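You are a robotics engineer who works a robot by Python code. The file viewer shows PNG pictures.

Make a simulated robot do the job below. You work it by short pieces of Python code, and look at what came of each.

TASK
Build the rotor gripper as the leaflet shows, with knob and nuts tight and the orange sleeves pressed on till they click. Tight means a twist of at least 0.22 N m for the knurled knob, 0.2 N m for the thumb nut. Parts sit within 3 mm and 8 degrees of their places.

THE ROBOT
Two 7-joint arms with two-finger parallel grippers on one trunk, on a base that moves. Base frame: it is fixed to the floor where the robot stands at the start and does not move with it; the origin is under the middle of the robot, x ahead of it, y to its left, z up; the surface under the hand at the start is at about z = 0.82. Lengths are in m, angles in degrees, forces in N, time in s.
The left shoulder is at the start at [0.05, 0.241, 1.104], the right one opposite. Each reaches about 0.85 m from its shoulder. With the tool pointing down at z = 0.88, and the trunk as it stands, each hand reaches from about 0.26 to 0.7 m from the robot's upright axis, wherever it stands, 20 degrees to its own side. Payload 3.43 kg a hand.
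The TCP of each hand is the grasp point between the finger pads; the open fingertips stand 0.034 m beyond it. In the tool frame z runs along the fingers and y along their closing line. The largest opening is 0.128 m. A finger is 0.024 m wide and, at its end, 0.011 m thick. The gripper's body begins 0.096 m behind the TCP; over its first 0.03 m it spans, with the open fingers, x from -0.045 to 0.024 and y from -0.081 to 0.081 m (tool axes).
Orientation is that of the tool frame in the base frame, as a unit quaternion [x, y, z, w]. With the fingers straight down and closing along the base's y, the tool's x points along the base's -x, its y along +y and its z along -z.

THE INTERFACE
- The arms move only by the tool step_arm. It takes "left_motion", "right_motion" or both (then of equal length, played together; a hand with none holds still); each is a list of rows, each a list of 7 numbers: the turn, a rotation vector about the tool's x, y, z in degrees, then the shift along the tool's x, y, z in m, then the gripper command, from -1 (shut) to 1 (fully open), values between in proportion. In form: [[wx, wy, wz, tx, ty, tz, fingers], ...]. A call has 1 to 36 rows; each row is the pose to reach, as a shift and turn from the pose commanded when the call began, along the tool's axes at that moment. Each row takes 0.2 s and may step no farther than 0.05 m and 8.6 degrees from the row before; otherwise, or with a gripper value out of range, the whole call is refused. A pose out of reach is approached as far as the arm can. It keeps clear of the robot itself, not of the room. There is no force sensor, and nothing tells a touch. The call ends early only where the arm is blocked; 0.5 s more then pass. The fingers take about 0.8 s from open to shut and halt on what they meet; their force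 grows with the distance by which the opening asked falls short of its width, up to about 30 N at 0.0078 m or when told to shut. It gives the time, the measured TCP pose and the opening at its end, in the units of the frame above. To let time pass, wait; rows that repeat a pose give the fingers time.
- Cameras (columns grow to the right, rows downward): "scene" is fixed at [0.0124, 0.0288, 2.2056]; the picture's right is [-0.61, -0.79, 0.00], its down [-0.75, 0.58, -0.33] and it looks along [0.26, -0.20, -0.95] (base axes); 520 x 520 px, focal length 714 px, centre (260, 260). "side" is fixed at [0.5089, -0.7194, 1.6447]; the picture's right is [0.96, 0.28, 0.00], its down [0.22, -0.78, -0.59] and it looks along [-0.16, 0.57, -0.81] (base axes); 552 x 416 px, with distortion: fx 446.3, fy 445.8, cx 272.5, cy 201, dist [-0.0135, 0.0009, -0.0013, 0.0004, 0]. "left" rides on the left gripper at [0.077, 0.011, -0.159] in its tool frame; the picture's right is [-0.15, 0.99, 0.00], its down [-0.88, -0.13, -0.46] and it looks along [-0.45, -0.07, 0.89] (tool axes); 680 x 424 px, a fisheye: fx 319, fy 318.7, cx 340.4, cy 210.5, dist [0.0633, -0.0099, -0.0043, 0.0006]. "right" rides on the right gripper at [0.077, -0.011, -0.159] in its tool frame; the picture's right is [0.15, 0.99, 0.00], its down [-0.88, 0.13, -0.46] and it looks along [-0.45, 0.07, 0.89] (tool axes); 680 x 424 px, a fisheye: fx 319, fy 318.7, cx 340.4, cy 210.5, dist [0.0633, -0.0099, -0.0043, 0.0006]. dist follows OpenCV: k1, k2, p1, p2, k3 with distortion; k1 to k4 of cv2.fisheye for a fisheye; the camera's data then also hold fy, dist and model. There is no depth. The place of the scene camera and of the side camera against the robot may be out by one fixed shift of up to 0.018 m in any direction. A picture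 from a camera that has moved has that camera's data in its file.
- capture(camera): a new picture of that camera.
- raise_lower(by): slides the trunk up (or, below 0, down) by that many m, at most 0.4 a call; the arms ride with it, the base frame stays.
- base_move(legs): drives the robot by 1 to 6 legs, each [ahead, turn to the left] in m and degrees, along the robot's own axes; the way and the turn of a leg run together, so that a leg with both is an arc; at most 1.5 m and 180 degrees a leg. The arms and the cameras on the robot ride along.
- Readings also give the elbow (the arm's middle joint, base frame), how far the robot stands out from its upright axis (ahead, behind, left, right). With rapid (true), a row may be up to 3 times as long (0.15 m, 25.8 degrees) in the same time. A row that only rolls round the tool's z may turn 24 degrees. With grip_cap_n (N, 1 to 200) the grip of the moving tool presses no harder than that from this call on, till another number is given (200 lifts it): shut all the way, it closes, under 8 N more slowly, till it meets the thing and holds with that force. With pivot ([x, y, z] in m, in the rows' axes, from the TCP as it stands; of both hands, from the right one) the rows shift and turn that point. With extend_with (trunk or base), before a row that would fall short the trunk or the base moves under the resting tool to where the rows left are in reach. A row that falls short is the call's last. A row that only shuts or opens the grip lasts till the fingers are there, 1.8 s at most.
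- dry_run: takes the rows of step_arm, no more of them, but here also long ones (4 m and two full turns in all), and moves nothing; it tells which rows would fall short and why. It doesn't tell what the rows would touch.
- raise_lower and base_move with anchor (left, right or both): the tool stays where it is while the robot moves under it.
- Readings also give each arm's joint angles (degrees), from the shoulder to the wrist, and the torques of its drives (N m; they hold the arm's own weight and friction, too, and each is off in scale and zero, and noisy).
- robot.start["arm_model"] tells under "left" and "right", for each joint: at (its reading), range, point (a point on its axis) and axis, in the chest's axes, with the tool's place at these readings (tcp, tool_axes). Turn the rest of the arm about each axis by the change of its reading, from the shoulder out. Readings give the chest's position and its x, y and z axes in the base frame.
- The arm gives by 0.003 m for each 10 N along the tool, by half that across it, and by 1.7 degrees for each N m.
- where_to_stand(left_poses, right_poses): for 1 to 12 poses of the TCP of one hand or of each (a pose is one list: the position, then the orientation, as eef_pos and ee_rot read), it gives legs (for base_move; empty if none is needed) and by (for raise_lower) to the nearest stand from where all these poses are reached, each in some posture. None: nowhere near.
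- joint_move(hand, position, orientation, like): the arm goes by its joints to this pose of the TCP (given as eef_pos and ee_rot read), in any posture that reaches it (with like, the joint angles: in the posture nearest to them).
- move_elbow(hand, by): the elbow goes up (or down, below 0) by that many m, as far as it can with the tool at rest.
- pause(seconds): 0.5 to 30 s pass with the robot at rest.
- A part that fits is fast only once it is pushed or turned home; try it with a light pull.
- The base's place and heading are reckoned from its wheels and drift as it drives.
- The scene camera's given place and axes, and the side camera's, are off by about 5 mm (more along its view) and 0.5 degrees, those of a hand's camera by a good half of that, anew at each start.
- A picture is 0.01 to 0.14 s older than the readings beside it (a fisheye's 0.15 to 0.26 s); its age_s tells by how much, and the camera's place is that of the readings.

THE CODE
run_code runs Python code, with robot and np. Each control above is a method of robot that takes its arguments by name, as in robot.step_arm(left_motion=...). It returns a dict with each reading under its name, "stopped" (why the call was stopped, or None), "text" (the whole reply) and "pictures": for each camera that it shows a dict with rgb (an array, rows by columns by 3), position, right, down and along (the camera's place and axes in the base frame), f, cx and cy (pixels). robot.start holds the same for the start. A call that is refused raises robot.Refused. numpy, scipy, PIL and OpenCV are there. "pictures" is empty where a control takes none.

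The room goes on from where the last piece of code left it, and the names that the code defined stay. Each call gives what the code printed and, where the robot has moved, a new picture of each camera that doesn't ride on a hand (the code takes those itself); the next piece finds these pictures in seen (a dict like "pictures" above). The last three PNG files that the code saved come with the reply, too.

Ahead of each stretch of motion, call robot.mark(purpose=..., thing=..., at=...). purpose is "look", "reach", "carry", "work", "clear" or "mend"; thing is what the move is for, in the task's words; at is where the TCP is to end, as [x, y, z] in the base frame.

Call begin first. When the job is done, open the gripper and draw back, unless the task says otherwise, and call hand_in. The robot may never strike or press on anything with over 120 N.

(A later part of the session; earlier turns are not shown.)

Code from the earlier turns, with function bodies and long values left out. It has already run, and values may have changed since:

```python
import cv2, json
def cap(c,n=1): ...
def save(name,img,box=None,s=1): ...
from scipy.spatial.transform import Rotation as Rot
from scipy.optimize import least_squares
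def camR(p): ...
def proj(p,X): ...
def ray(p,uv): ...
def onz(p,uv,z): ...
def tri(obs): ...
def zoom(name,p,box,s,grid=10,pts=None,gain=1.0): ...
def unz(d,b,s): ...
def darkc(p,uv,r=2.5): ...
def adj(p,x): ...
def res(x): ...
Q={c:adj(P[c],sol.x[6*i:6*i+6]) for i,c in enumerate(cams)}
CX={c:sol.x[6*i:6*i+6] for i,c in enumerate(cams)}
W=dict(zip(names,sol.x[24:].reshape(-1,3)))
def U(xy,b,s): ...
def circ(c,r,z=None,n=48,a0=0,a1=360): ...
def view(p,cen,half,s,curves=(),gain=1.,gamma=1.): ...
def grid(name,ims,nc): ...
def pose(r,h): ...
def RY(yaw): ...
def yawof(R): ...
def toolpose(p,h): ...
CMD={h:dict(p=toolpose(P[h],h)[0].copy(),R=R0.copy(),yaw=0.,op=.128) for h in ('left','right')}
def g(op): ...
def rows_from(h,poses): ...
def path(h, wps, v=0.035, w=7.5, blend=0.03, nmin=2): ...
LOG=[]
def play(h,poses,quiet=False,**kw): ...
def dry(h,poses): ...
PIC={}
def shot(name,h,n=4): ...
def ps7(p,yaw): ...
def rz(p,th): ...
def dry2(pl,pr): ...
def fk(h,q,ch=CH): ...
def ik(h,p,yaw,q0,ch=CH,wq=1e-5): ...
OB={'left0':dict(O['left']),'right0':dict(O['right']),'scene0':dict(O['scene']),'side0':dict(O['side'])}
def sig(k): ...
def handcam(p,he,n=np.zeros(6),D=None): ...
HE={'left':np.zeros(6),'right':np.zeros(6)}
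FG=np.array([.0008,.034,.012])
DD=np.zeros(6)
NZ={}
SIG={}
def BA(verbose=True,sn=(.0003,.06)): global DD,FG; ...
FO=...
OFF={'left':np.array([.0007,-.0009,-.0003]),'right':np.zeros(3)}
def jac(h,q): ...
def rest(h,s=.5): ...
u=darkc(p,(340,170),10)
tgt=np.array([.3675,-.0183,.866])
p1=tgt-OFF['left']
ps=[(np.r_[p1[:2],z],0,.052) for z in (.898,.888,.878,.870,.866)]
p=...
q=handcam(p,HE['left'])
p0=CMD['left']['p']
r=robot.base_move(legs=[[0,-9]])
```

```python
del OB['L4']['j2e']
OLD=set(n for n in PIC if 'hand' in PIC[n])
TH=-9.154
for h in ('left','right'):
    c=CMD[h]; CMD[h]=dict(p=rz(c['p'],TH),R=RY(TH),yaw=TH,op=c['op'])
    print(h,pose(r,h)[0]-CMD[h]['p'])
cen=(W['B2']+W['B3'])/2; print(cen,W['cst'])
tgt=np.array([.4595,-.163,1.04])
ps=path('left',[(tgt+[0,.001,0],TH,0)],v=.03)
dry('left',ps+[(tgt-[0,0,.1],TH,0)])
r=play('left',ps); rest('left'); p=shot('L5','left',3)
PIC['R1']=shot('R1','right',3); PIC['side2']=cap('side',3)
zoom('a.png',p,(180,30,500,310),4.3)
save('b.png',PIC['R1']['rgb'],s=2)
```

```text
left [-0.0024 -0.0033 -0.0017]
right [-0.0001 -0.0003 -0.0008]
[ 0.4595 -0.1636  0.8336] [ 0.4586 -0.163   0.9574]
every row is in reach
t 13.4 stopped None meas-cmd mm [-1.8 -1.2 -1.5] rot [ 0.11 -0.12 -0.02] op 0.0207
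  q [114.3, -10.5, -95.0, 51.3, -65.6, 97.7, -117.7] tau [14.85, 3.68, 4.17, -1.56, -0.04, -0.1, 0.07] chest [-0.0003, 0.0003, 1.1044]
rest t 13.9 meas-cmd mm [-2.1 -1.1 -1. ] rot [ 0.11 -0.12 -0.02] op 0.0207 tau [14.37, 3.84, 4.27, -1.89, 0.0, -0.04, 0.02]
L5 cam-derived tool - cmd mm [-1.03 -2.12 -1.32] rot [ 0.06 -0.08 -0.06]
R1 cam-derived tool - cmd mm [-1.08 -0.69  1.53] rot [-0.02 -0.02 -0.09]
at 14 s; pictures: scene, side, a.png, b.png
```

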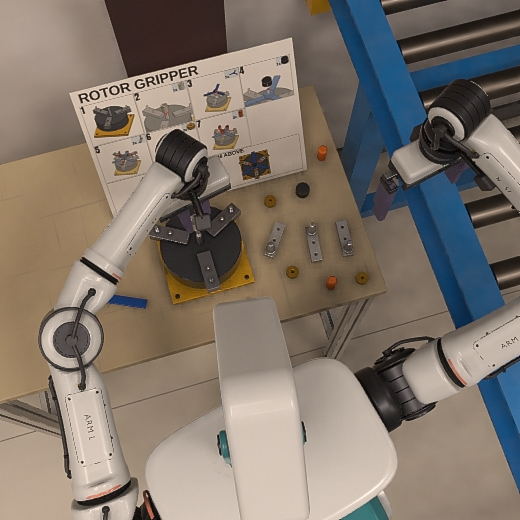

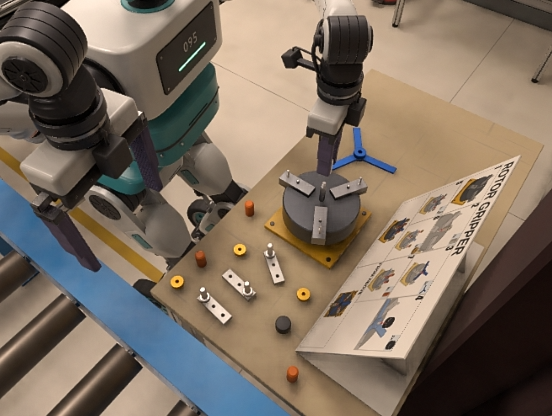

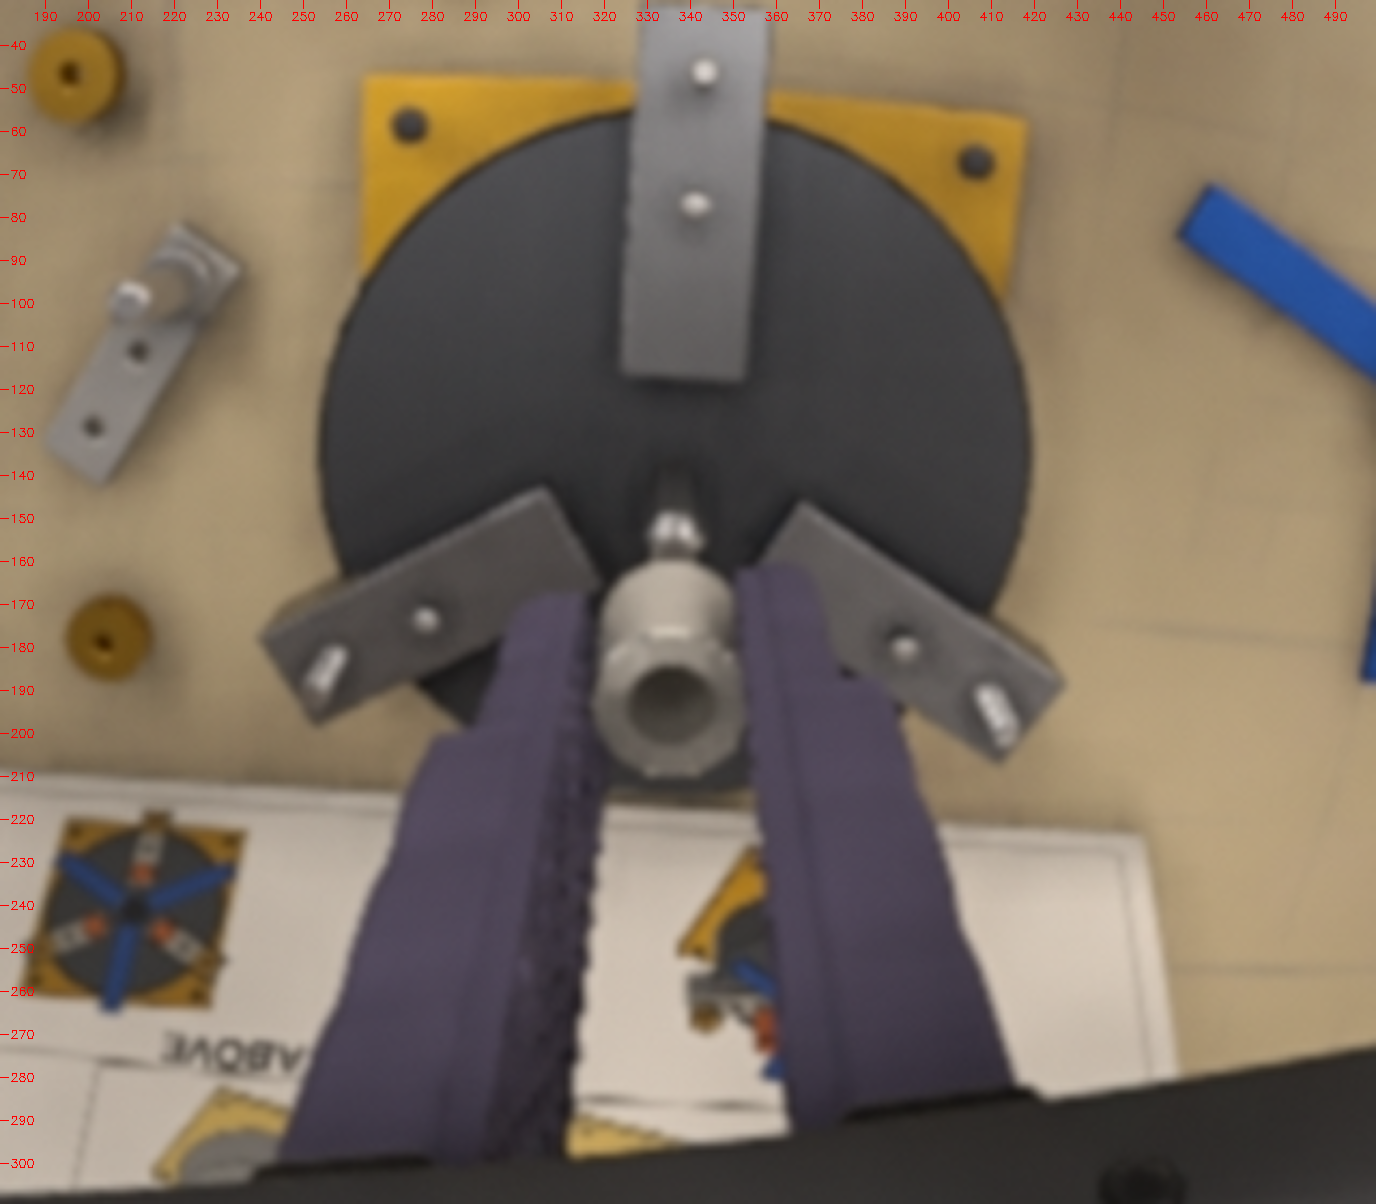

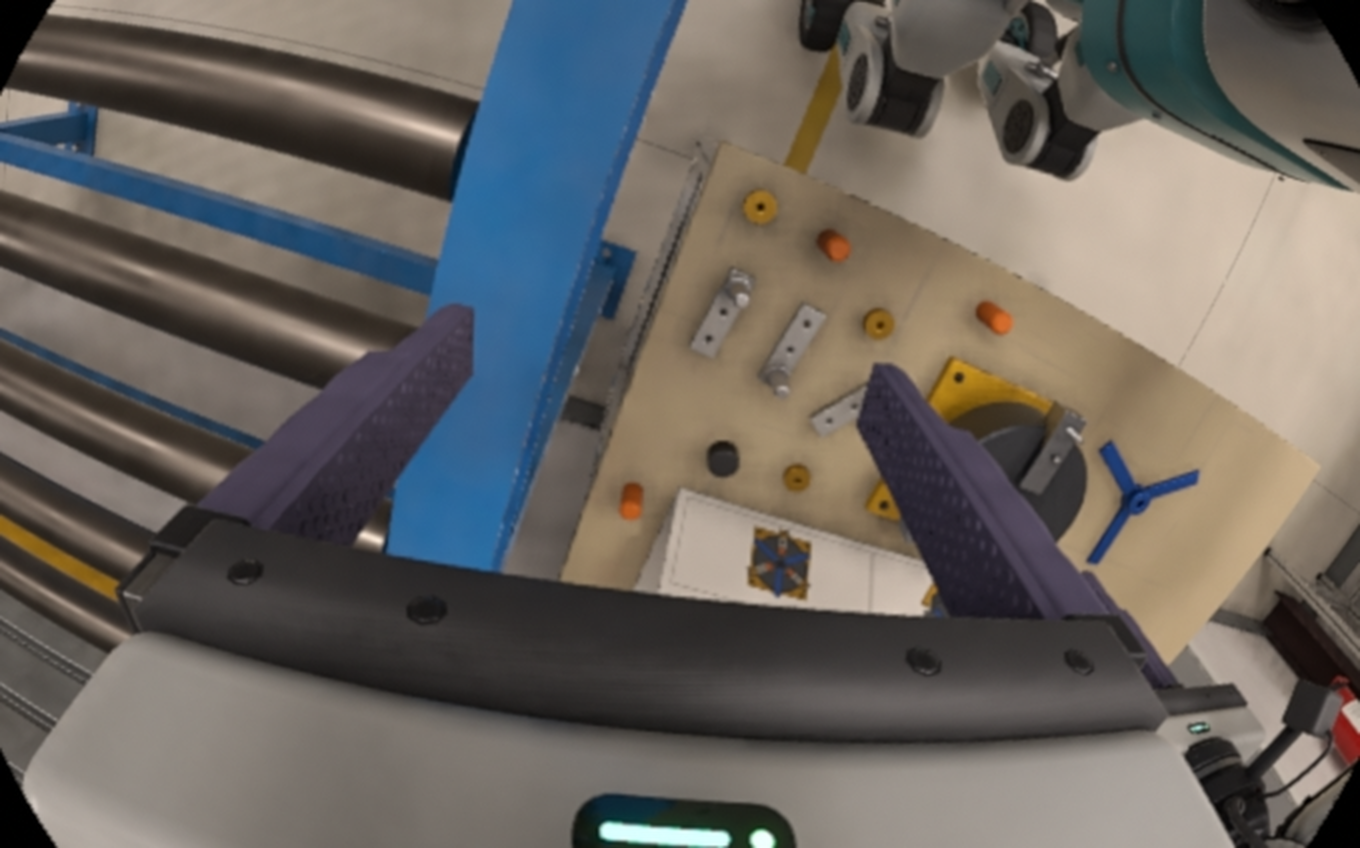

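```python
from scipy.ndimage import map_coordinates, gaussian_filter1d, binary_dilation
# base model: cx,cy,ang,Rd,zd,r0,r1,w,zs,rp,zp,rs,zst
BM=np.array([.4595,-.1636,np.radians(158.8),.08,.907,.025,.1,.013,.911,.0605,.918,.0865,.931])
def slide(B,i):
    a=B[2]+i*2*np.pi/3; return np.array([np.cos(a),np.sin(a),0]),np.array([-np.sin(a),np.cos(a),0])
def espec():
    E=[]
    for i in range(3):
        for t in np.linspace(.08,.92,12): E+=[(0,i,t,1),(0,i,t,-1)]
        for t in np.linspace(-.7,.7,5): E+=[(1,i,t,0),(1,i,t,1)]
        for t in np.linspace(14,106,16): E+=[(2,i,t,0)]
    return np.array(E)
ES=espec()
def epts(B,E):
    k,i,t,s=E.T; a=B[2]+i*2*np.pi/3+np.where(k==2,np.radians(t),0)
    u=np.stack([np.cos(a),np.sin(a),0*a],1); v=np.stack([-np.sin(a),np.cos(a),0*a],1)
    rr=np.where(k==0,B[5]+t*(B[6]-B[5]),np.where(k==1,np.where(s==0,B[5],B[6]),B[3]))
    ll=np.where(k==0,s*B[7],np.where(k==1,t*B[7],0)); z=np.where(k==2,B[4],B[8])
    X=np.stack([B[0]+0*a,B[1]+0*a,z],1)+u*rr[:,None]+v*ll[:,None]
    N=np.where((k==0)[:,None],v*s[:,None],u*np.where((k==1)&(s==0),-1,1)[:,None])
    return X,N
def findedge(q,X,N,rng_=2.5,sign=0,minc=3):
    img=q['f32']; uv=proj(q,X); Tn=np.cross(N,[0,0,1.]); tt=proj(q,X+Tn*1e-4)-uv; tt/=np.linalg.norm(tt,axis=1)[:,None]
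    n=np.stack([tt[:,1],-tt[:,0]],1); n*=np.sign(((proj(q,X+N*1e-4)-uv)*n).sum(1))[:,None]
    s=np.arange(-rng_-1.5,rng_+1.51,.25)
    prof=0
    for o in (-1,0,1):
        Pp=uv[:,None]+n[:,None]*s[None,:,None]+tt[:,None]*o
        prof=prof+np.stack([map_coordinates(img[...,c],[Pp[...,1],Pp[...,0]],order=1,mode='nearest') for c in range(3)],2)/3
    d=gaussian_filter1d(prof,2,axis=1,order=1)*4
    m=np.linalg.norm(d,axis=2)/1.73 if sign==0 else np.clip(sign*d.mean(2),0,None)
    j=np.argmax(m[:,6:-6],1)+6; I=np.arange(len(j))
    a,b,c=m[I,j-1],m[I,j],m[I,j+1]; off=s[j]+.25*np.clip(.5*(a-c)/np.minimum(a-2*b+c,-1e-9),-1,1)
    ok=(b>minc)&(b>=a)&(b>=c)&(uv[:,0]>5)&(uv[:,1]>5)&(uv[:,0]<img.shape[1]-5)&(uv[:,1]<img.shape[0]-5)
    return uv+n*off[:,None],n,ok,off
def handmask(q,held=.02):
    f=cv2.GaussianBlur(q['f32'],(0,0),1); m=((f[...,2]>f[...,1]*1.1)&(f[...,0]>f[...,1]*1.02))
    m=cv2.morphologyEx(m.astype(np.uint8),cv2.MORPH_OPEN,np.ones((3,3),np.uint8))
    if 'hand' in q:
        body=np.array([[.024,y,-.096] for y in np.linspace(-.085,.085,20)]+[[-.02,.09,-.15],[-.02,-.09,-.15]])
        cv2.fillPoly(m,[np.round(proj(q,body@q['tR'].T+q['tp'])).astype(np.int32)],1); m[318:]=1
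        if held:
            c=np.r_[circ([0,0,.045],held),circ([0,0,.0],held)]
            cv2.fillConvexPoly(m,cv2.convexHull(np.round(proj(q,c@q['tR'].T+q['tp'])).astype(np.int32)),1)
    return binary_dilation(m,iterations=4)
EO={}
def getedges(n,held=0,rng_=2.5,extra=None):
    q=Q[n]; X,N=epts(BM,ES); uv,nn,ok,off=findedge(q,X,N,rng_)
    d=q['position']-X; ok&=((d*N).sum(1)/np.linalg.norm(d,axis=1)<.04)
    m=handmask(q,held); ii=np.clip(np.round(uv).astype(int),0,[m.shape[1]-1,m.shape[0]-1]); ok&=~m[ii[:,1],ii[:,0]]
    if extra is not None: ok&=extra(X,uv)
    EO[n]=(ES[ok],uv[ok],nn[ok]); return ok.sum()
def getX(k,X,ix,B):
    if k in('p1','p2','p3'): return np.r_[B[:2],B[10]]+slide(B,int(k[1])-1)[0]*B[9]
    if k in('s1t','s2t','s3t'): return np.r_[B[:2],B[12]]+slide(B,int(k[1])-1)[0]*B[11]
    return X[ix[k]]
PAR=('p1','p2','p3','s1t','s2t','s3t')
def BA(verbose=False,sn=(.0007,.08)):
    global FG,DD,BM
    pics=list(OB); hp=[n for n in pics if 'hand' in PIC[n]]
    nm=sorted({k for c in OB for k in OB[c] if sum(k in OB[d] for d in OB)>1 and k not in PAR})
    x0=np.r_[HE['left'],HE['right'],CX['scene'],CX['side'],FG,DD,BM,np.ravel([NZ.get(n,np.zeros(6)) for n in hp]),np.ravel([W[k] for k in nm])]
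    b0=46; o=b0+6*len(hp); ix={k:i for i,k in enumerate(nm)}
    pre={n:([k for k in OB[n] if k in ix or k in PAR]) for n in pics}
    def cam1(n,x):
        if n in hp:
            i=hp.index(n); return handcam(PIC[n],x[:6] if PIC[n]['hand']=='left' else x[6:12],x[b0+6*i:b0+6+6*i],x[27:33] if n in OLD else None)
        return adj(PIC[n],x[12:18] if n.startswith('scene') else x[18:24])
    def blk(n,x):
        C=cam1(n,x);X=x[o:].reshape(-1,3);B=x[33:46];r=[np.zeros(0)];ks=pre[n]
        if ks: r.append(((proj(C,np.array([getX(k,X,ix,B) for k in ks]))-np.array([OB[n][k] for k in ks]))/np.array([SIG.get((n,k),sig(k)) for k in ks])[:,None]).ravel())
        if n in EO and len(EO[n][0]):
            E,uv,nn=EO[n]; r.append(((proj(C,epts(B,E)[0])-uv)*nn).sum(1)/.7)
        for n2,sx,sy,op,uv in FO:
            if n2==n: r.append((proj(C,C['tp']+C['tR']@np.array([sx*x[26],sy*(op/2+x[24]),x[25]]))[0]-uv)/.6)
        return np.concatenate(r)
    def pri(x):
        s=np.r_[[.002]*3,[np.radians(.25)]*3]; s2=np.r_[[.012]*3,[np.radians(.6)]*3]
        return np.concatenate([x[:6]/s,x[6:12]/s,x[12:18]/s2,x[18:24]/s2,(x[24:27]-[.0005,.034,.012])/[.001,.0007,.0007],x[27:33]/[.005,.005,.0003,.0005,.0005,.02],(x[33:46]-x0[33:46])/.02,(x[b0:o].reshape(-1,6)/np.r_[[sn[0]]*3,[np.radians(sn[1])]*3]).ravel()])
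    dep={}
    for n in pics:
        d=list(range(33,46))+[o+3*ix[k]+j for k in pre[n] if k in ix for j in range(3)]
        if n in hp: d+=list(range(0,6) if PIC[n]['hand']=='left' else range(6,12))+list(range(24,33))+list(range(b0+6*hp.index(n),b0+6*hp.index(n)+6))
        else: d+=list(range(12,18) if n.startswith('scene') else range(18,24))
        dep[n]=d
    def f(x): return np.concatenate([blk(n,x) for n in pics]+[pri(x)])
    def J(x):
        out=[]
        for n in pics+[None]:
            fn=(lambda y:blk(n,y)) if n else pri; r0=fn(x); Jn=np.zeros((len(r0),len(x)))
            for j in (dep[n] if n else range(o)):
                y=x.copy();y[j]+=1e-6; Jn[:,j]=(fn(y)-r0)/1e-6
            out.append(Jn)
        return np.vstack(out)
    s=least_squares(f,x0,J,loss='soft_l1',x_scale=.001,f_scale=1.2,max_nfev=25,ftol=1e-4); x=s.x
    sd=np.sqrt(np.diag(np.linalg.inv(s.jac.T@s.jac)))
    HE['left'],HE['right'],CX['scene'],CX['side'],FG,DD,BM=x[:6],x[6:12],x[12:18],x[18:24],x[24:27],x[27:33],x[33:46]
    for i,n in enumerate(hp): NZ[n]=x[b0+6*i:b0+6+6*i]
    for k in nm+list(PAR): W[k]=getX(k,x[o:].reshape(-1,3),ix,BM)
    Q.update({n:cam1(n,x) for n in pics})
    sc=np.r_[[1000]*3,[57.3]*3]
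    print('cost',round(s.cost,1),len(s.fun)-len(x))
    print('HE L',np.round(x[:6]*sc,2),np.round(sd[:6]*sc,2)); print('HE R',np.round(x[6:12]*sc,2),np.round(sd[6:12]*sc,2)); print('FG',FG,'DD',np.round(DD*sc,2))
    print('BM',BM,np.degrees(BM[2]),'\n sd',np.round(sd[33:46]*1000,2))
    if verbose:
        for n in hp: print(n,np.round(NZ[n]*sc,2))
        for k in nm: print(k,W[k],np.round(sd[o+3*ix[k]:o+3*ix[k]+3]*1000,1))
    for n in pics:
        for k in pre[n]:
            e=proj(Q[n],W[k])[0]-OB[n][k]
            if np.linalg.norm(e)>3*SIG.get((n,k),sig(k)): print('  outlier',n,k,e)
DIA={'B':.0085,'n':.0055,'j':.0065,'r':.009}
def autoobs(n,keys,tol=3):
    p=PIC[n]; q=Q[n]=handcam(p,HE[p['hand']],NZ.get(n,np.zeros(6))); m=handmask(q,0); ob=OB.setdefault(n,{}); out={}
    for k in keys:
        u=proj(q,W[k])[0]
        if not(12<u[0]<668 and 10<u[1]<316) or m[int(u[1]),int(u[0])]: continue
        rr=max(2.5,DIA[k[0]]/2/np.linalg.norm(W[k]-q['position'])*319+1.2)
        v=darkc(p,u,rr)
        if np.linalg.norm(v-u)<tol: ob[k]=v; out[k]=np.round(v-u,1).tolist()
    print(n,out)
autoobs('L5',['B1','B2','nB','nC','j3m','j3e','j2e','j2m','j1m','j1e'])
autoobs('R1',['B1','B3','nA','nB','nC','j3e','j2e','j2m','j1m','j1e','ro'])
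OB['L5'].update(unz(dict(p1=(696,204),p2=(426,620),p3=(904,648),s1t=(704,71)),(180,30),4.3))
for c in OB:
    for k in ['c1a','c1b','c2a','c3a','c3b']: OB[c].pop(k,None)
BA()
for it in range(2):
    print([getedges(n,.018 if n in('L4','L5') else 0) for n in ['left0','right0','scene0','side0','L1','L3','L4','L5','R1']])
    BA(it==1)
X,N=epts(BM,ES)
zoom('a.png',PIC['L5'],(230,20,450,220),6,pts=EO['L5'][1])
zoom('b.png',PIC['L5'],(230,20,450,220),6,pts=proj(Q['L5'],X))
```

```text
L5 {'B1': [-1.0, 0.5], 'B2': [-1.0, 0.4], 'nB': [-1.0, 0.1], 'nC': [-0.8, 0.0], 'j3m': [-0.8, 0.0], 'j3e': [-0.9, 0.1], 'j2e': [-0.7, 0.2], 'j2m': [-0.7, 0.1], 'j1m': [-0.6, 0.1], 'j1e': [-0.7, -0.0]}
R1 {'B1': [-0.1, 0.4], 'B3': [-0.4, 0.5], 'nA': [-0.4, -0.2], 'nB': [-0.1, 0.1], 'nC': [-0.5, 0.3], 'j3e': [-0.3, 0.1], 'j2e': [-0.2, 0.0], 'j2m': [-0.5, -0.3], 'j1m': [-0.5, -0.3], 'j1e': [-0.6, -0.3], 'ro': [0.1, 0.5]}
cost 38.0 246
HE L [ 0.6   2.67  2.15 -0.11 -0.52 -0.18] [0.74 0.52 1.38 0.13 0.17 0.11]
HE R [-0.06  3.47  2.68  0.16  0.09  0.04] [0.67 0.61 1.27 0.14 0.14 0.11]
FG [0.0011 0.0336 0.0117] DD [ 0.02 -0.45  0.07  0.   -0.01 -0.08]
BM [ 0.4588 -0.1645  2.7707  0.08    0.907   0.025   0.1     0.013   0.911   0.0603  0.9186  0.0858  0.9317] 158.7502459345749 
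 sd [ 0.92  0.72  3.65 20.   20.   20.   20.   20.   20.    0.3   1.62  0.44  1.63]
[np.int64(78), np.int64(33), np.int64(80), np.int64(89), np.int64(15), np.int64(13), np.int64(5), np.int64(87), np.int64(27)]
cost 124.0 673
HE L [ 0.25  2.4   1.79 -0.18 -0.39 -0.2 ] [0.69 0.45 1.33 0.11 0.15 0.11]
HE R [-0.1   3.19  2.69  0.1   0.11 -0.  ] [0.65 0.56 1.24 0.13 0.14 0.1 ]
FG [0.0012 0.0336 0.0117] DD [-0.3  -0.61  0.1   0.01 -0.01 -0.06]
BM [ 0.4586 -0.1644  2.7704  0.0797  0.9017  0.0241  0.0997  0.0128  0.9126  0.0603  0.9186  0.0858  0.9319] 158.73421982793985 
 sd [0.87 0.66 2.29 0.22 1.59 0.23 0.28 0.11 1.49 0.29 1.55 0.41 1.58]
[np.int64(78), np.int64(34), np.int64(80), np.int64(87), np.int64(20), np.int64(15), np.int64(7), np.int64(89), np.int64(28)]
cost 95.2 684
HE L [ 0.35  2.55  1.94 -0.14 -0.43 -0.19] [0.69 0.44 1.34 0.1  0.14 0.1 ]
HE R [-0.11  3.44  2.69  0.16  0.11  0.02] [0.65 0.56 1.25 0.13 0.14 0.1 ]
FG [0.0011 0.0336 0.0117] DD [-0.32 -0.61  0.08  0.   -0.01 -0.06]
BM [ 0.4587 -0.1646  2.7707  0.0799  0.9005  0.0242  0.0997  0.0128  0.9125  0.0603  0.9183  0.0859  0.9316] 158.74680823916486 
 sd [0.87 0.66 2.28 0.21 1.55 0.23 0.28 0.11 1.49 0.29 1.55 0.41 1.58]
left0 [ 0.37 -0.13  0.51  0.   -0.04 -0.  ]
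right0 [ 0.15  0.09  0.2  -0.   -0.   -0.  ]
L1 [-0.23 -0.12  0.06  0.02 -0.01 -0.01]
L3 [ 0.09 -0.17 -0.06  0.04 -0.01 -0.01]
L4 [-0.39  0.34 -0.2  -0.01  0.    0.01]
L5 [-0.04 -0.09  0.1  -0.02  0.02 -0.02]
R1 [ 0.04  0.06 -0.71 -0.03  0.02  0.03]
B1 [ 0.3657 -0.206   0.8331] [0.9 0.7 1.6]
B2 [ 0.4182 -0.0717  0.8331] [1.  0.7 1.9]
B3 [ 0.5001 -0.258   0.8333] [1.  0.8 1.8]
S1 [ 0.2503 -0.3315  0.8557] [1.1 1.  2.2]
S2 [ 0.307  -0.1842  0.8548] [0.9 0.9 1.8]
S3 [ 0.4852 -0.4993  0.8579] [1.3 1.1 2.2]
cst [ 0.4582 -0.1642  0.9577] [1.1 1.  2.1]
j1e [ 0.3313 -0.4295  0.8305] [1.  0.8 1.6]
j1m [ 0.3081 -0.4176  0.8305] [0.9 0.8 1.6]
j1t [ 0.2866 -0.4058  0.8691] [1.1 1.  2.1]
j2e [ 0.3184 -0.3483  0.8303] [0.9 0.7 1.6]
j2m [ 0.3414 -0.3607  0.8304] [0.9 0.7 1.6]
j2t [ 0.3624 -0.3712  0.8693] [1.  1.1 1.8]
j3e [ 0.4089 -0.3214  0.8306] [0.9 0.7 1.6]
j3m [ 0.3942 -0.2993  0.8305] [0.9 0.7 1.6]
j3t [ 0.3812 -0.2791  0.8689] [1.  1.  1.7]
kn [ 0.4463 -0.4157  0.8393] [1.2 1.1 2.2]
nA [ 0.2216 -0.3899  0.8341] [0.9 0.8 1.7]
nB [ 0.3177 -0.2861  0.8342] [0.9 0.7 1.6]
nC [ 0.4682 -0.3464  0.8349] [1.  0.7 1.6]
ro [0.5137 0.0525 0.8361] [1.2 0.9 1.9]
sp [ 0.3625 -0.0246  0.8496] [0.9 0.8 1.8]
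at 14 s; pictures: a.png, b.png
```

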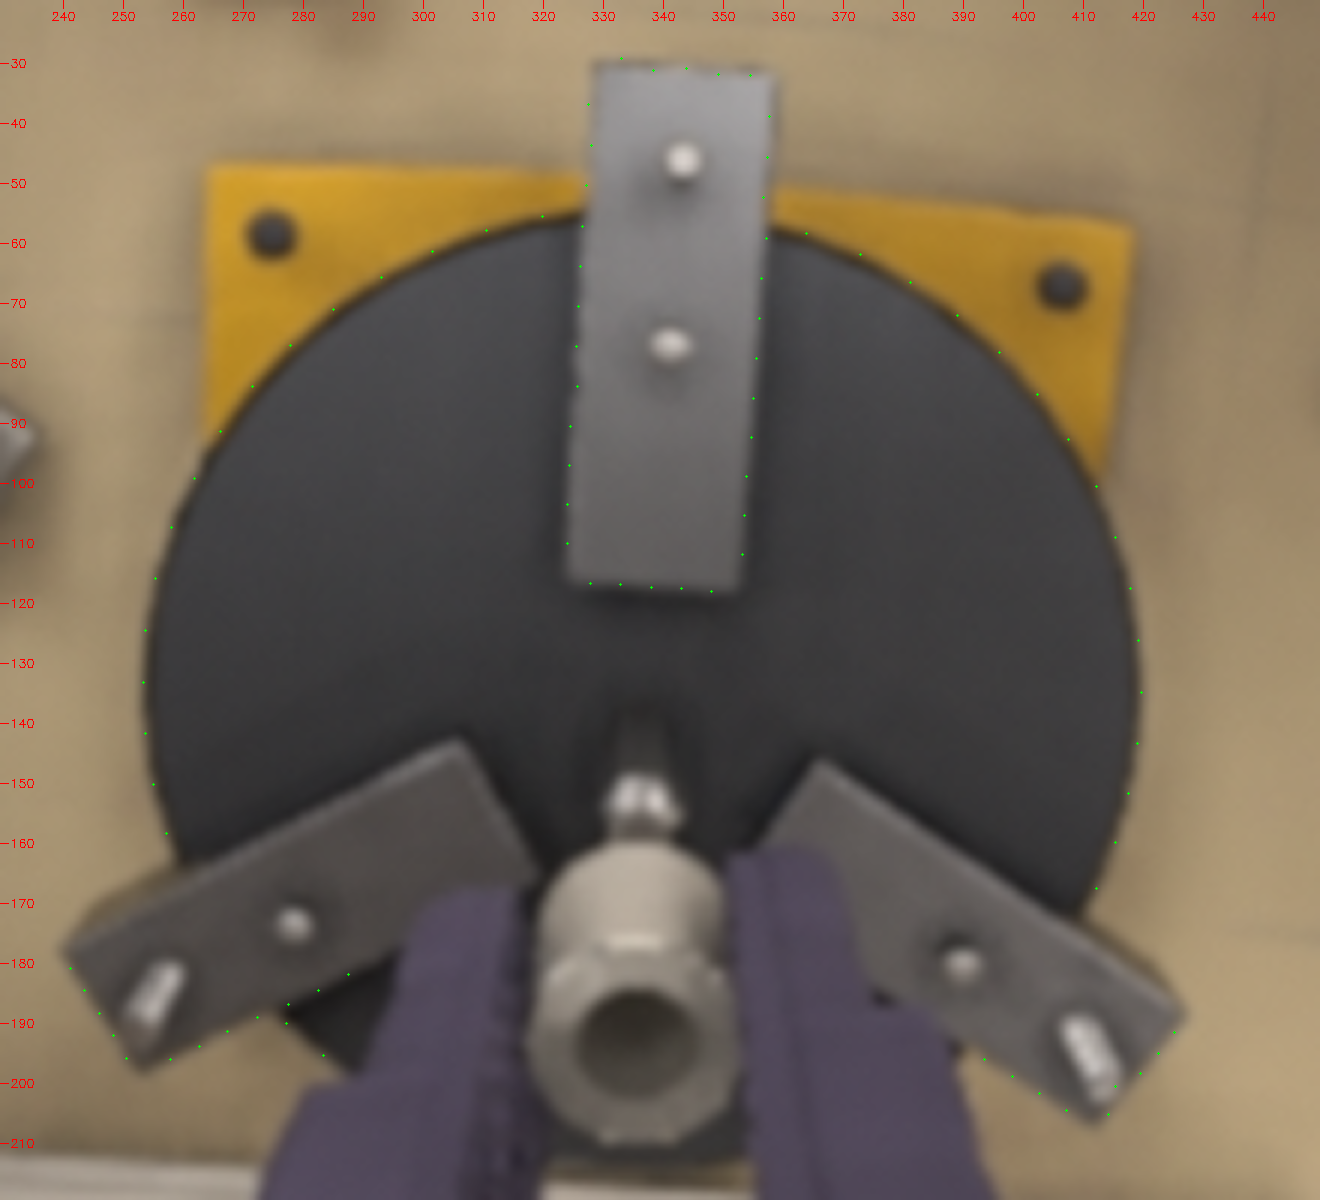

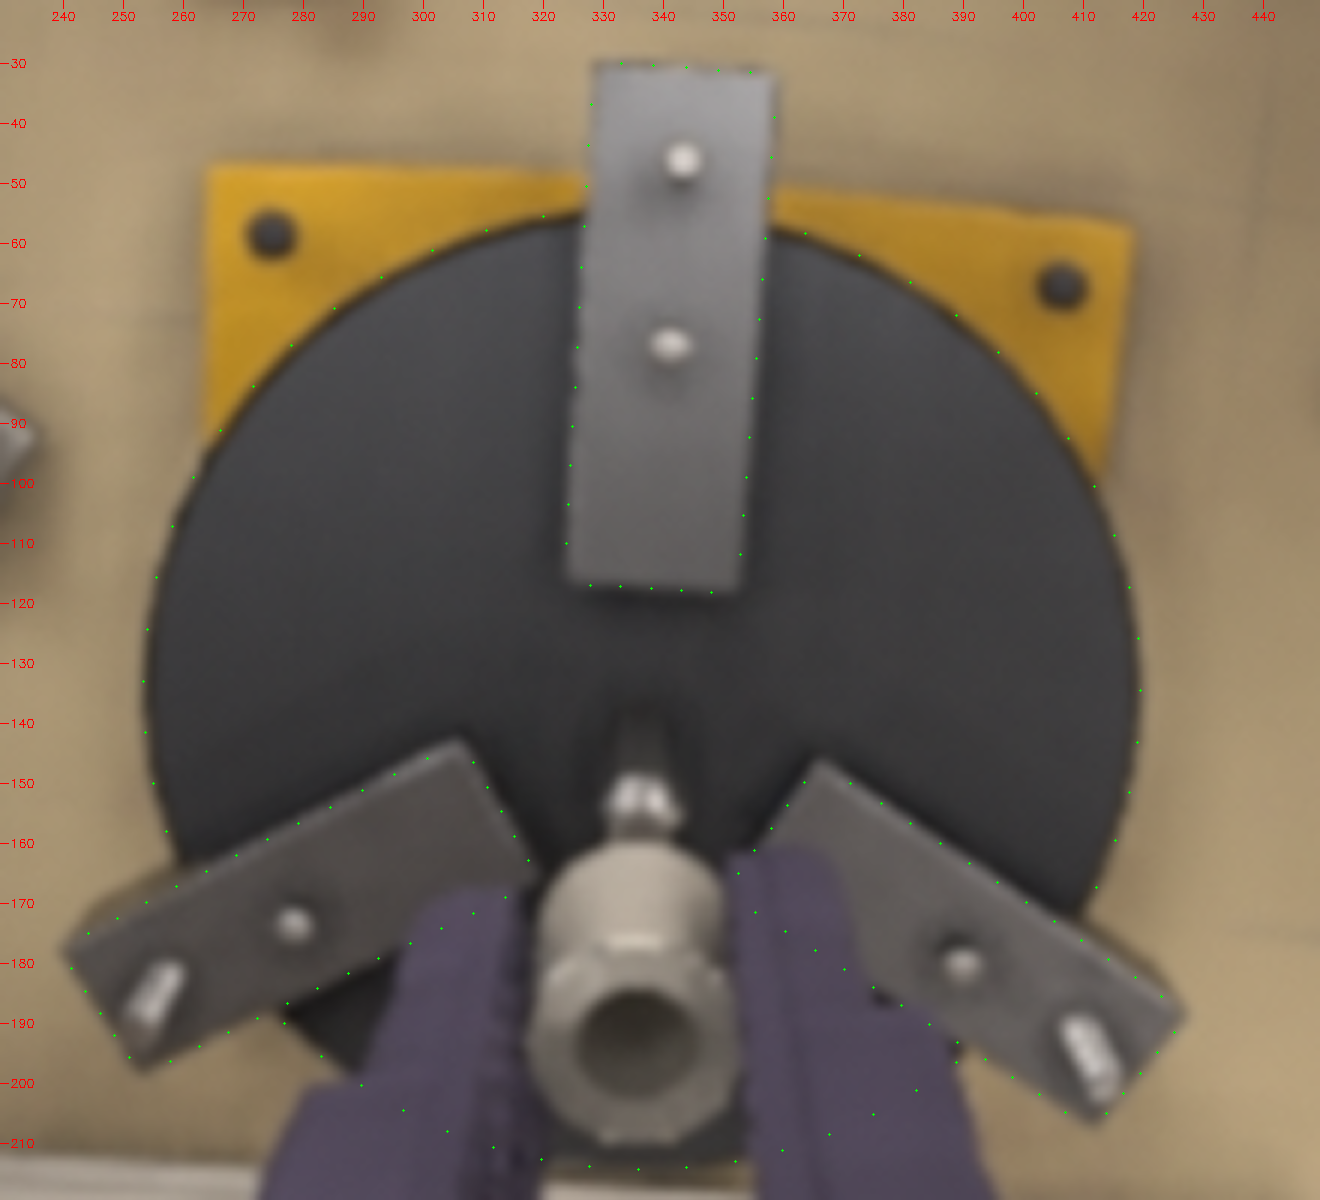

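```python
def fitcirc(q,c,r,z,a0=0,a1=360,fixr=False,rng_=2.5,sign=0,n=40,minc=3,show=None):
    x=np.array([c[0],c[1],r]); a=np.radians(np.linspace(a0,a1,n,endpoint=(a1-a0)<360)); N=np.stack([np.cos(a),np.sin(a),0*a],1)
    pts=lambda x:np.array([x[0],x[1],z])+N*(r if fixr else x[2])
    for it in range(3):
        uv,nn,ok,off=findedge(q,pts(x),N,rng_ if it==0 else min(rng_,1.5),sign,minc)
        s=least_squares(lambda y:np.r_[(((proj(q,pts(y))-uv)*nn).sum(1))[ok],(y[2]-r)*10],x,loss='soft_l1',f_scale=.3,x_scale=.001); x=s.x
    if show is not None: show.append(pts(x))
    return x,round(float(np.std(s.fun)),2),int(ok.sum())
q=Q['L5']; q4=Q['L4']; zt_=q4['tp'][2]-W['sp'][2]; print('top below tcp',zt_,'tcp',q['tp'],'centre',BM[:2])
sh=[]
ztop=q['tp'][2]-zt_
print('bore',fitcirc(q,q['tp'],.0058,ztop,sign=1,show=sh))
print('outer top',fitcirc(q,q['tp'],.011,ztop,TH-70,TH+70,show=sh,fixr=True))
print('bottom',fitcirc(q,q['tp'],.011,ztop-.027,TH+110,TH+250,sign=-1,show=sh,fixr=True))
print('bottom',fitcirc(q,q['tp'],.011,ztop-.028,TH+110,TH+250,sign=-1,fixr=True))
sh+=[circ(BM,.005,.905,n=16),circ(BM,.005,.945,n=16),circ(BM,.004,.958,n=16)]
sd=adj(PIC['side2'],CX['side'])
grid('a.png',[view(q,np.r_[BM[:2],.995],42,10,sh,gamma=.6),view(sd,np.r_[BM[:2],.955],30,14,sh,gamma=.7)],2)
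```

```text
top below tcp 0.015478141534375767 tcp [ 0.4584 -0.1642  1.0388] centre [ 0.4587 -0.1646]
bore (array([ 0.4587, -0.1641,  0.006 ]), 0.1, 40)
outer top (array([ 0.4587, -0.1642,  0.011 ]), 0.41, 40)
bottom (array([ 0.4576, -0.1641,  0.011 ]), 0.16, 40)
bottom (array([ 0.4579, -0.1642,  0.011 ]), 0.15, 40)
at 14 s; pictures: a.png
```

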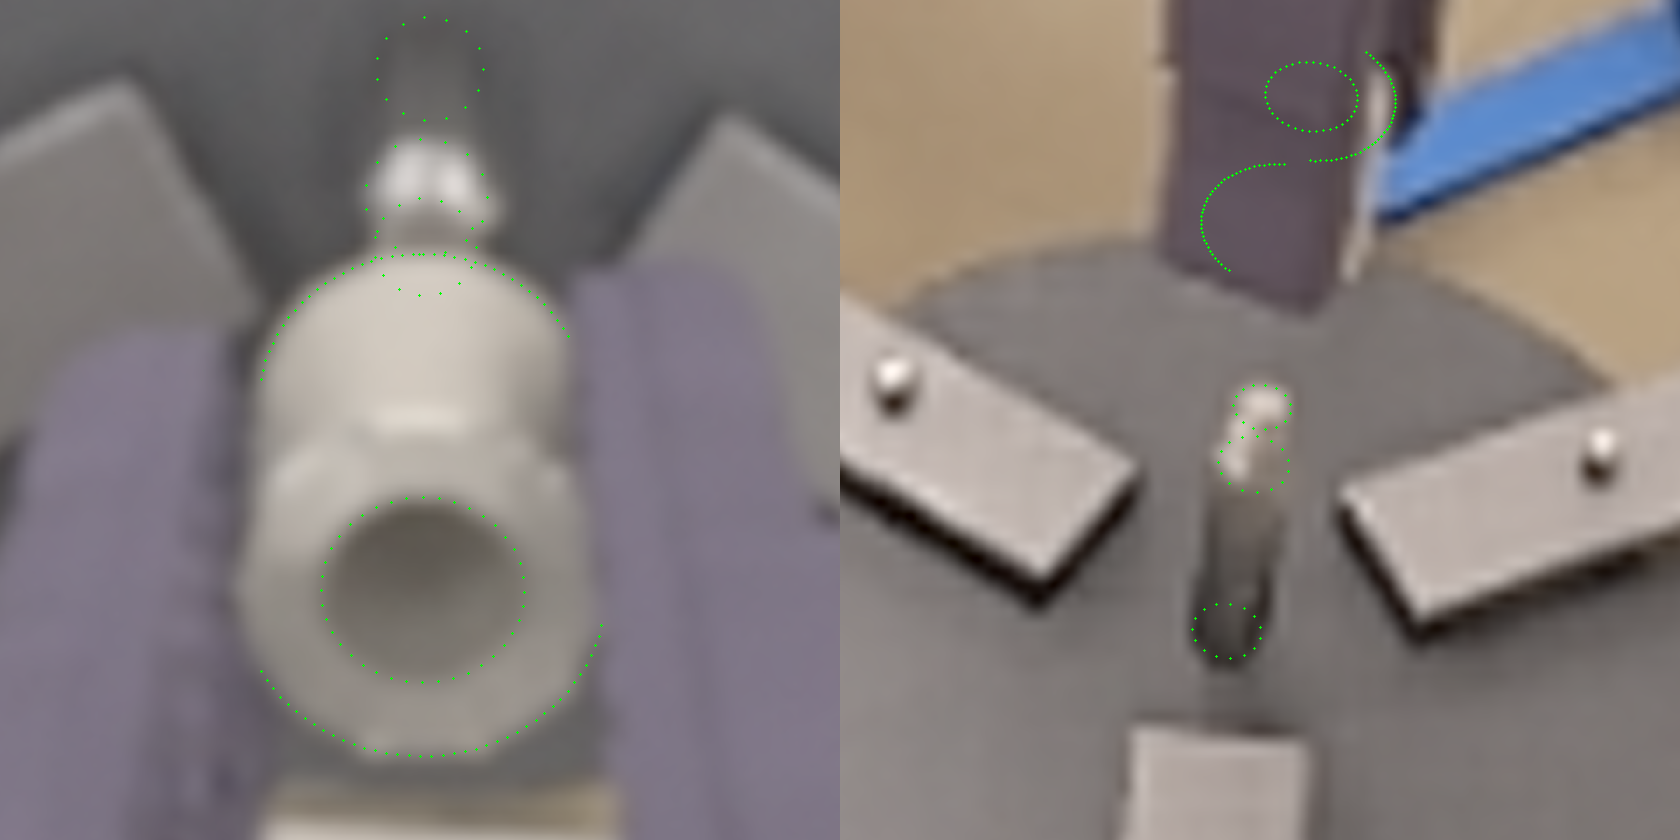

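```python
MARKS=['B1','B2','B3','nA','nB','nC','j3m','j3e','j2e','j2m','j1m','j1e']
def loc(n,held=.018,keys=None,extra=None,edges=True):
    p=PIC[n]; h=p['hand']; NZ[n]=np.zeros(6); OB[n]={}
    for it in range(2):
        import io,contextlib
        with contextlib.redirect_stdout(io.StringIO()): autoobs(n,MARKS if keys is None else keys,3.5 if it==0 else 1.2)
        if edges: getedges(n,held,3 if it==0 else 2,extra)
        else: EO[n]=(ES[:0],np.zeros((0,2)),np.zeros((0,2)))
        ks=list(OB[n]); E,uv,nn=EO[n]; XE=epts(BM,E)[0] if len(E) else None
        def f(x):
            C=handcam(p,HE[h],x); r=[x/np.r_[[.0008]*3,[np.radians(.08)]*3]]
            if ks: r.append(((proj(C,[W[k] for k in ks])-np.array([OB[n][k] for k in ks]))/.25).ravel())
            if len(E): r.append(((proj(C,XE)-uv)*nn).sum(1)/.7)
            return np.concatenate(r)
        s=least_squares(f,NZ[n],loss='soft_l1',x_scale=.001); NZ[n]=s.x
        if it==0: OB[n]={}
    q=Q[n]=handcam(p,HE[h],NZ[n]); sd=np.sqrt(np.diag(np.linalg.inv(s.jac.T@s.jac)))
    print(n,'marks',ks,'edges',len(E),'cost',round(s.cost,1),'noise',np.round(NZ[n]*np.r_[[1000]*3,[57.3]*3],2),'sd',np.round(sd[:3]*1000,2))
    print('   tcp',q['tp'],'tcp-cmd',np.round((q['tp']-p['cmd']['p'])*1000,2),'rot',np.round(Rot.from_matrix(q['tR']@p['cmd']['R'].T).as_rotvec(degrees=True),2))
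    return q
def look(n,h,held=.018,pause=True,**k):
    if pause: rest(h)
    p=cap(h,3); p['hand']=h; p['cmd']=dict(CMD[h]); PIC[n]=p
    return loc(n,held,**k)
def totool(q,X): return q['tR'].T@(np.array(X)-q['tp'])
def toworld(q,x): return q['tp']+q['tR']@np.array(x)
def line(h,d,step=.008,op=None,dyaw=0,ease=True):
    c=CMD[h]; d=np.array(d,float); n=max(1,int(np.ceil(np.linalg.norm(d)/step-1e-6)),int(np.ceil(abs(dyaw)/7.5)))
    return [(c['p']+d*(i+1)/n,c['yaw']+dyaw*(i+1)/n,c['op'] if op is None else op) for i in range(n)]
sp_t=totool(q,[.4584,-.16415,ztop-.029]); print(sp_t)
robot.mark(purpose='carry',thing='white spacer',at=[BM[0],BM[1],.947])
d=np.r_[BM[:2],.951]-toworld(q,sp_t); print(d)
r=play('left',line('left',d,.008))
q=look('L6','left'); print('spacer bottom - centre',(toworld(q,sp_t)-np.r_[BM[:2],.9025])*1000)
sh=[];print(fitcirc(q,q['tp'],.006,q['tp'][2]-zt_,sign=1,show=sh))
grid('a.png',[view(q,toworld(q,sp_t),42,10,sh,gamma=.6)],1)
```

```text
[0.0001 0.     0.0445]
[ 0.0003 -0.0004 -0.0433]
t 15.4 stopped None meas-cmd mm [-0.6 -3.8 -0.7] rot [ 0.1  -0.24 -0.02] op 0.0207
  q [110.5, -9.2, -96.8, 56.0, -67.8, 93.1, -115.4] tau [14.14, 2.42, 4.6, -1.65, 0.05, -0.03, 0.03] chest [-0.0004, 0.0004, 1.1045]
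rest t 15.9 meas-cmd mm [-0.9 -4.1 -0.7] rot [ 0.11 -0.12 -0.02] op 0.0207 tau [14.5, 2.26, 4.73, -1.7, 0.05, -0.02, 0.02]
L6 marks ['B1', 'B2', 'nA', 'nB', 'nC', 'j3m', 'j3e', 'j2e', 'j2m', 'j1m', 'j1e'] edges 85 cost 14.0 noise [-0.71 -1.14 -0.1  -0.05  0.04 -0.01] sd [0.17 0.14 0.25]
   tcp [ 0.4593 -0.1662  0.9959] tcp-cmd [-0.54 -3.72 -0.76] rot [ 0.04 -0.09 -0.07]
spacer bottom - centre [ 0.5649 -1.5134 48.9576]
(array([ 0.4593, -0.1659,  0.0059]), 0.52, 33)
at 16 s; pictures: scene, side, a.png
```

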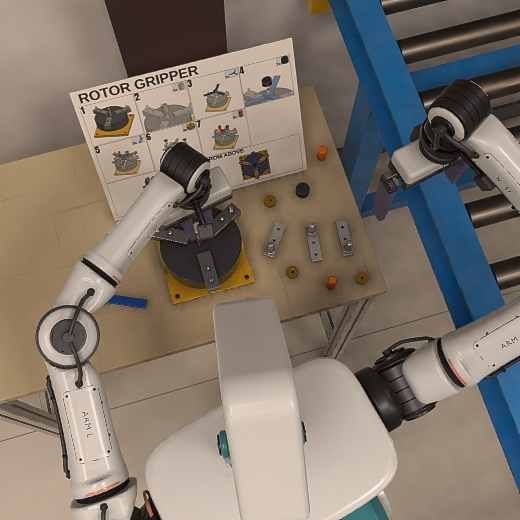

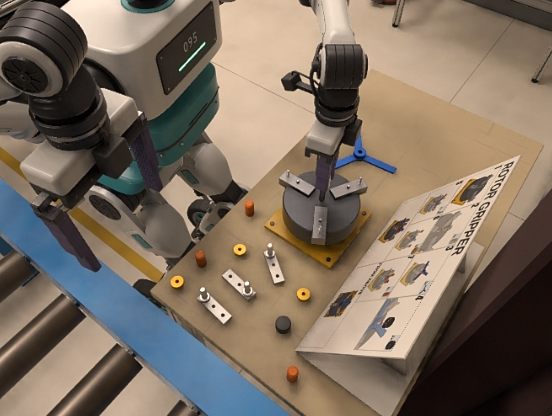

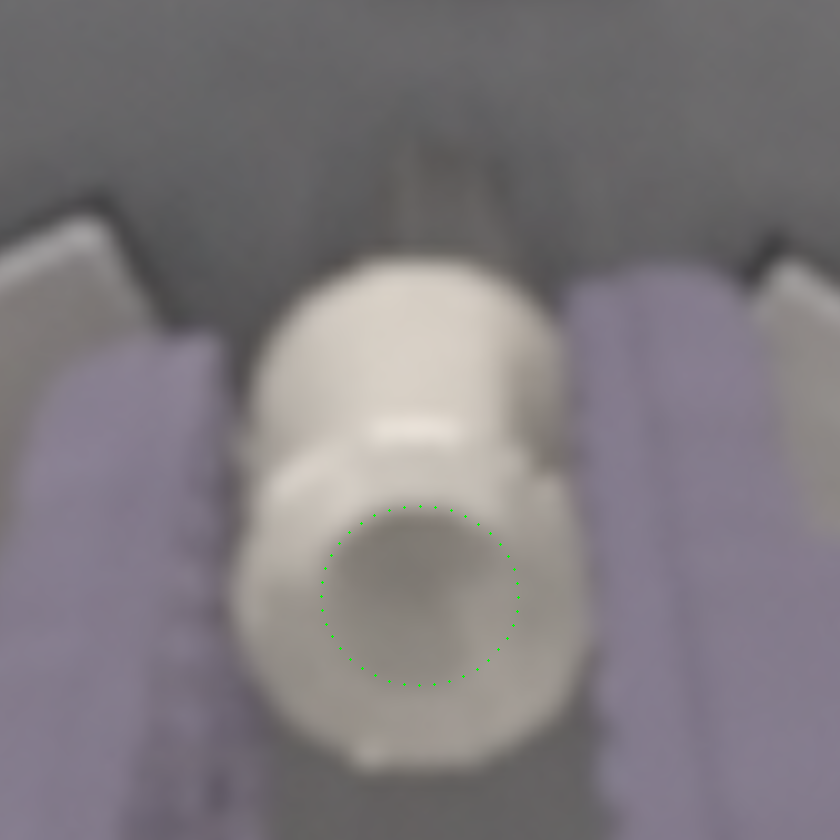

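```python
p0=CMD['left']['p']; c=np.array([-.0005,.0015,0])
ps=[(p0+c+[0,0,-z],TH,0) for z in (.002,.005,.009,.013,.017)]
r=play('left',ps)
q=look('L7','left'); print('spacer bottom - centre',(toworld(q,sp_t)-np.r_[BM[:2],.9025])*1000)
sh=[];print(fitcirc(q,q['tp'],.006,q['tp'][2]-zt_,sign=1,show=sh))
grid('a.png',[view(q,toworld(q,sp_t),42,10,sh,gamma=.6)],1)
```

```text
t 17.1 stopped None meas-cmd mm [-0.2 -3.8 -1.9] rot [-0.12 -0.11 -0.25] op 0.0207
  q [109.0, -8.2, -97.7, 58.7, -68.8, 91.1, -114.3] tau [14.13, 3.32, 4.91, -1.63, 0.01, 0.17, 0.09] chest [-0.0003, 0.0002, 1.1045]
rest t 17.6 meas-cmd mm [-0.2 -3.8 -1.9] rot [-0.01 -0.11 -0.14] op 0.0207 tau [14.26, 3.37, 4.74, -1.72, -0.09, 0.23, 0.02]
L7 marks ['B1', 'B2', 'nA', 'nB', 'nC', 'j3m', 'j3e', 'j2e', 'j2m', 'j1m', 'j1e'] edges 88 cost 15.5 noise [-0.12 -1.32  0.02 -0.03  0.04  0.01] sd [0.15 0.12 0.2 ]
   tcp [ 0.4586 -0.1639  0.9782] tcp-cmd [-0.7  -2.96 -1.49] rot [ 0.03 -0.05 -0.09]
spacer bottom - centre [-0.1392  0.743  31.2298]
(array([ 0.4588, -0.1639,  0.006 ]), 0.23, 39)
at 18 s; pictures: scene, side, a.png
```

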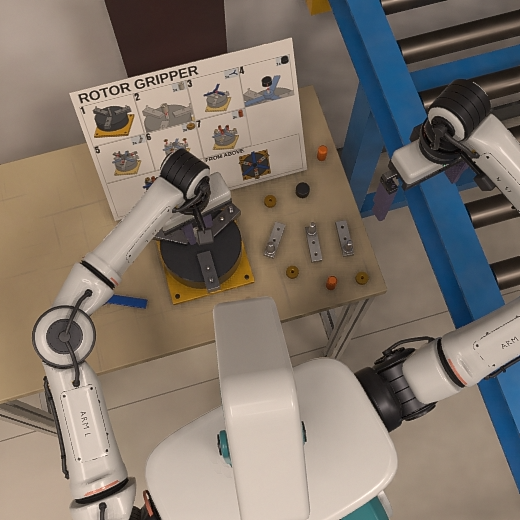

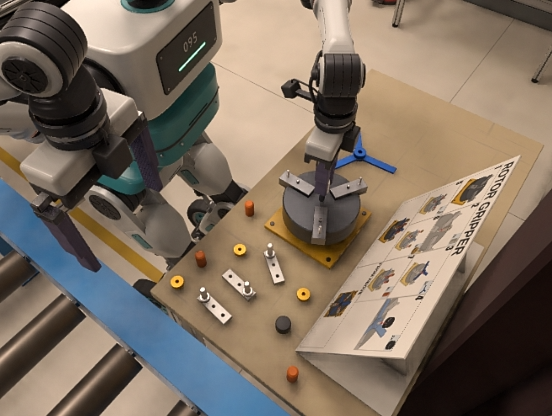

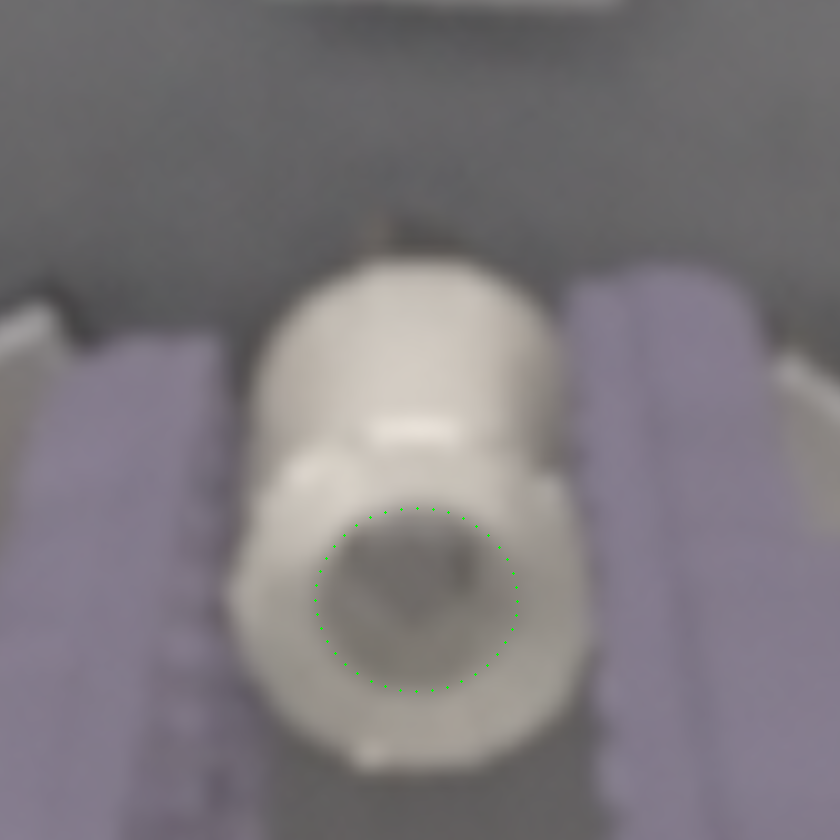

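```python
p0=CMD['left']['p']; c=np.array([0,-.0007,0])
ps=[(p0+c+[0,0,-z],TH,0) for z in (.005,.012,.019,.025,.029,.0315)]
r=play('left',ps)
q=look('L8','left'); print('spacer bottom - centre',(toworld(q,sp_t)-np.r_[BM[:2],.9025])*1000)
sh=[];print(fitcirc(q,q['tp'],.006,q['tp'][2]-zt_,sign=1,show=sh))
grid('a.png',[view(q,toworld(q,sp_t),42,12,[],gamma=.6)],1)
```

```text
t 19.1 stopped None meas-cmd mm [-0.5 -2.1 -0.8] rot [-0.02 -0.23 -0.14] op 0.0207
  q [106.2, -7.7, -99.2, 60.8, -70.6, 88.2, -113.1] tau [13.08, 2.11, 4.26, -1.19, -0.1, -0.16, 0.04] chest [-0.0005, 0.0003, 1.1045]
rest t 19.6 meas-cmd mm [-0.5 -2.1 -0.8] rot [-0.01 -0.11 -0.14] op 0.0207 tau [13.81, 1.49, 4.7, -1.02, 0.07, 0.0, 0.04]
L8 marks ['B1', 'B2', 'nA', 'nB', 'nC', 'j3m', 'j3e', 'j2e', 'j2m', 'j1m', 'j1e'] edges 87 cost 18.6 noise [ 0.03 -0.04 -0.18  0.    0.03 -0.03] sd [0.12 0.1  0.17]
   tcp [ 0.4587 -0.1643  0.9473] tcp-cmd [-0.69 -2.62 -0.87] rot [ 0.04 -0.06 -0.04]
spacer bottom - centre [-0.1111  0.3875  0.3489]
(array([ 0.4589, -0.1641,  0.0063]), 0.27, 24)
at 20 s; pictures: scene, side, a.png
```

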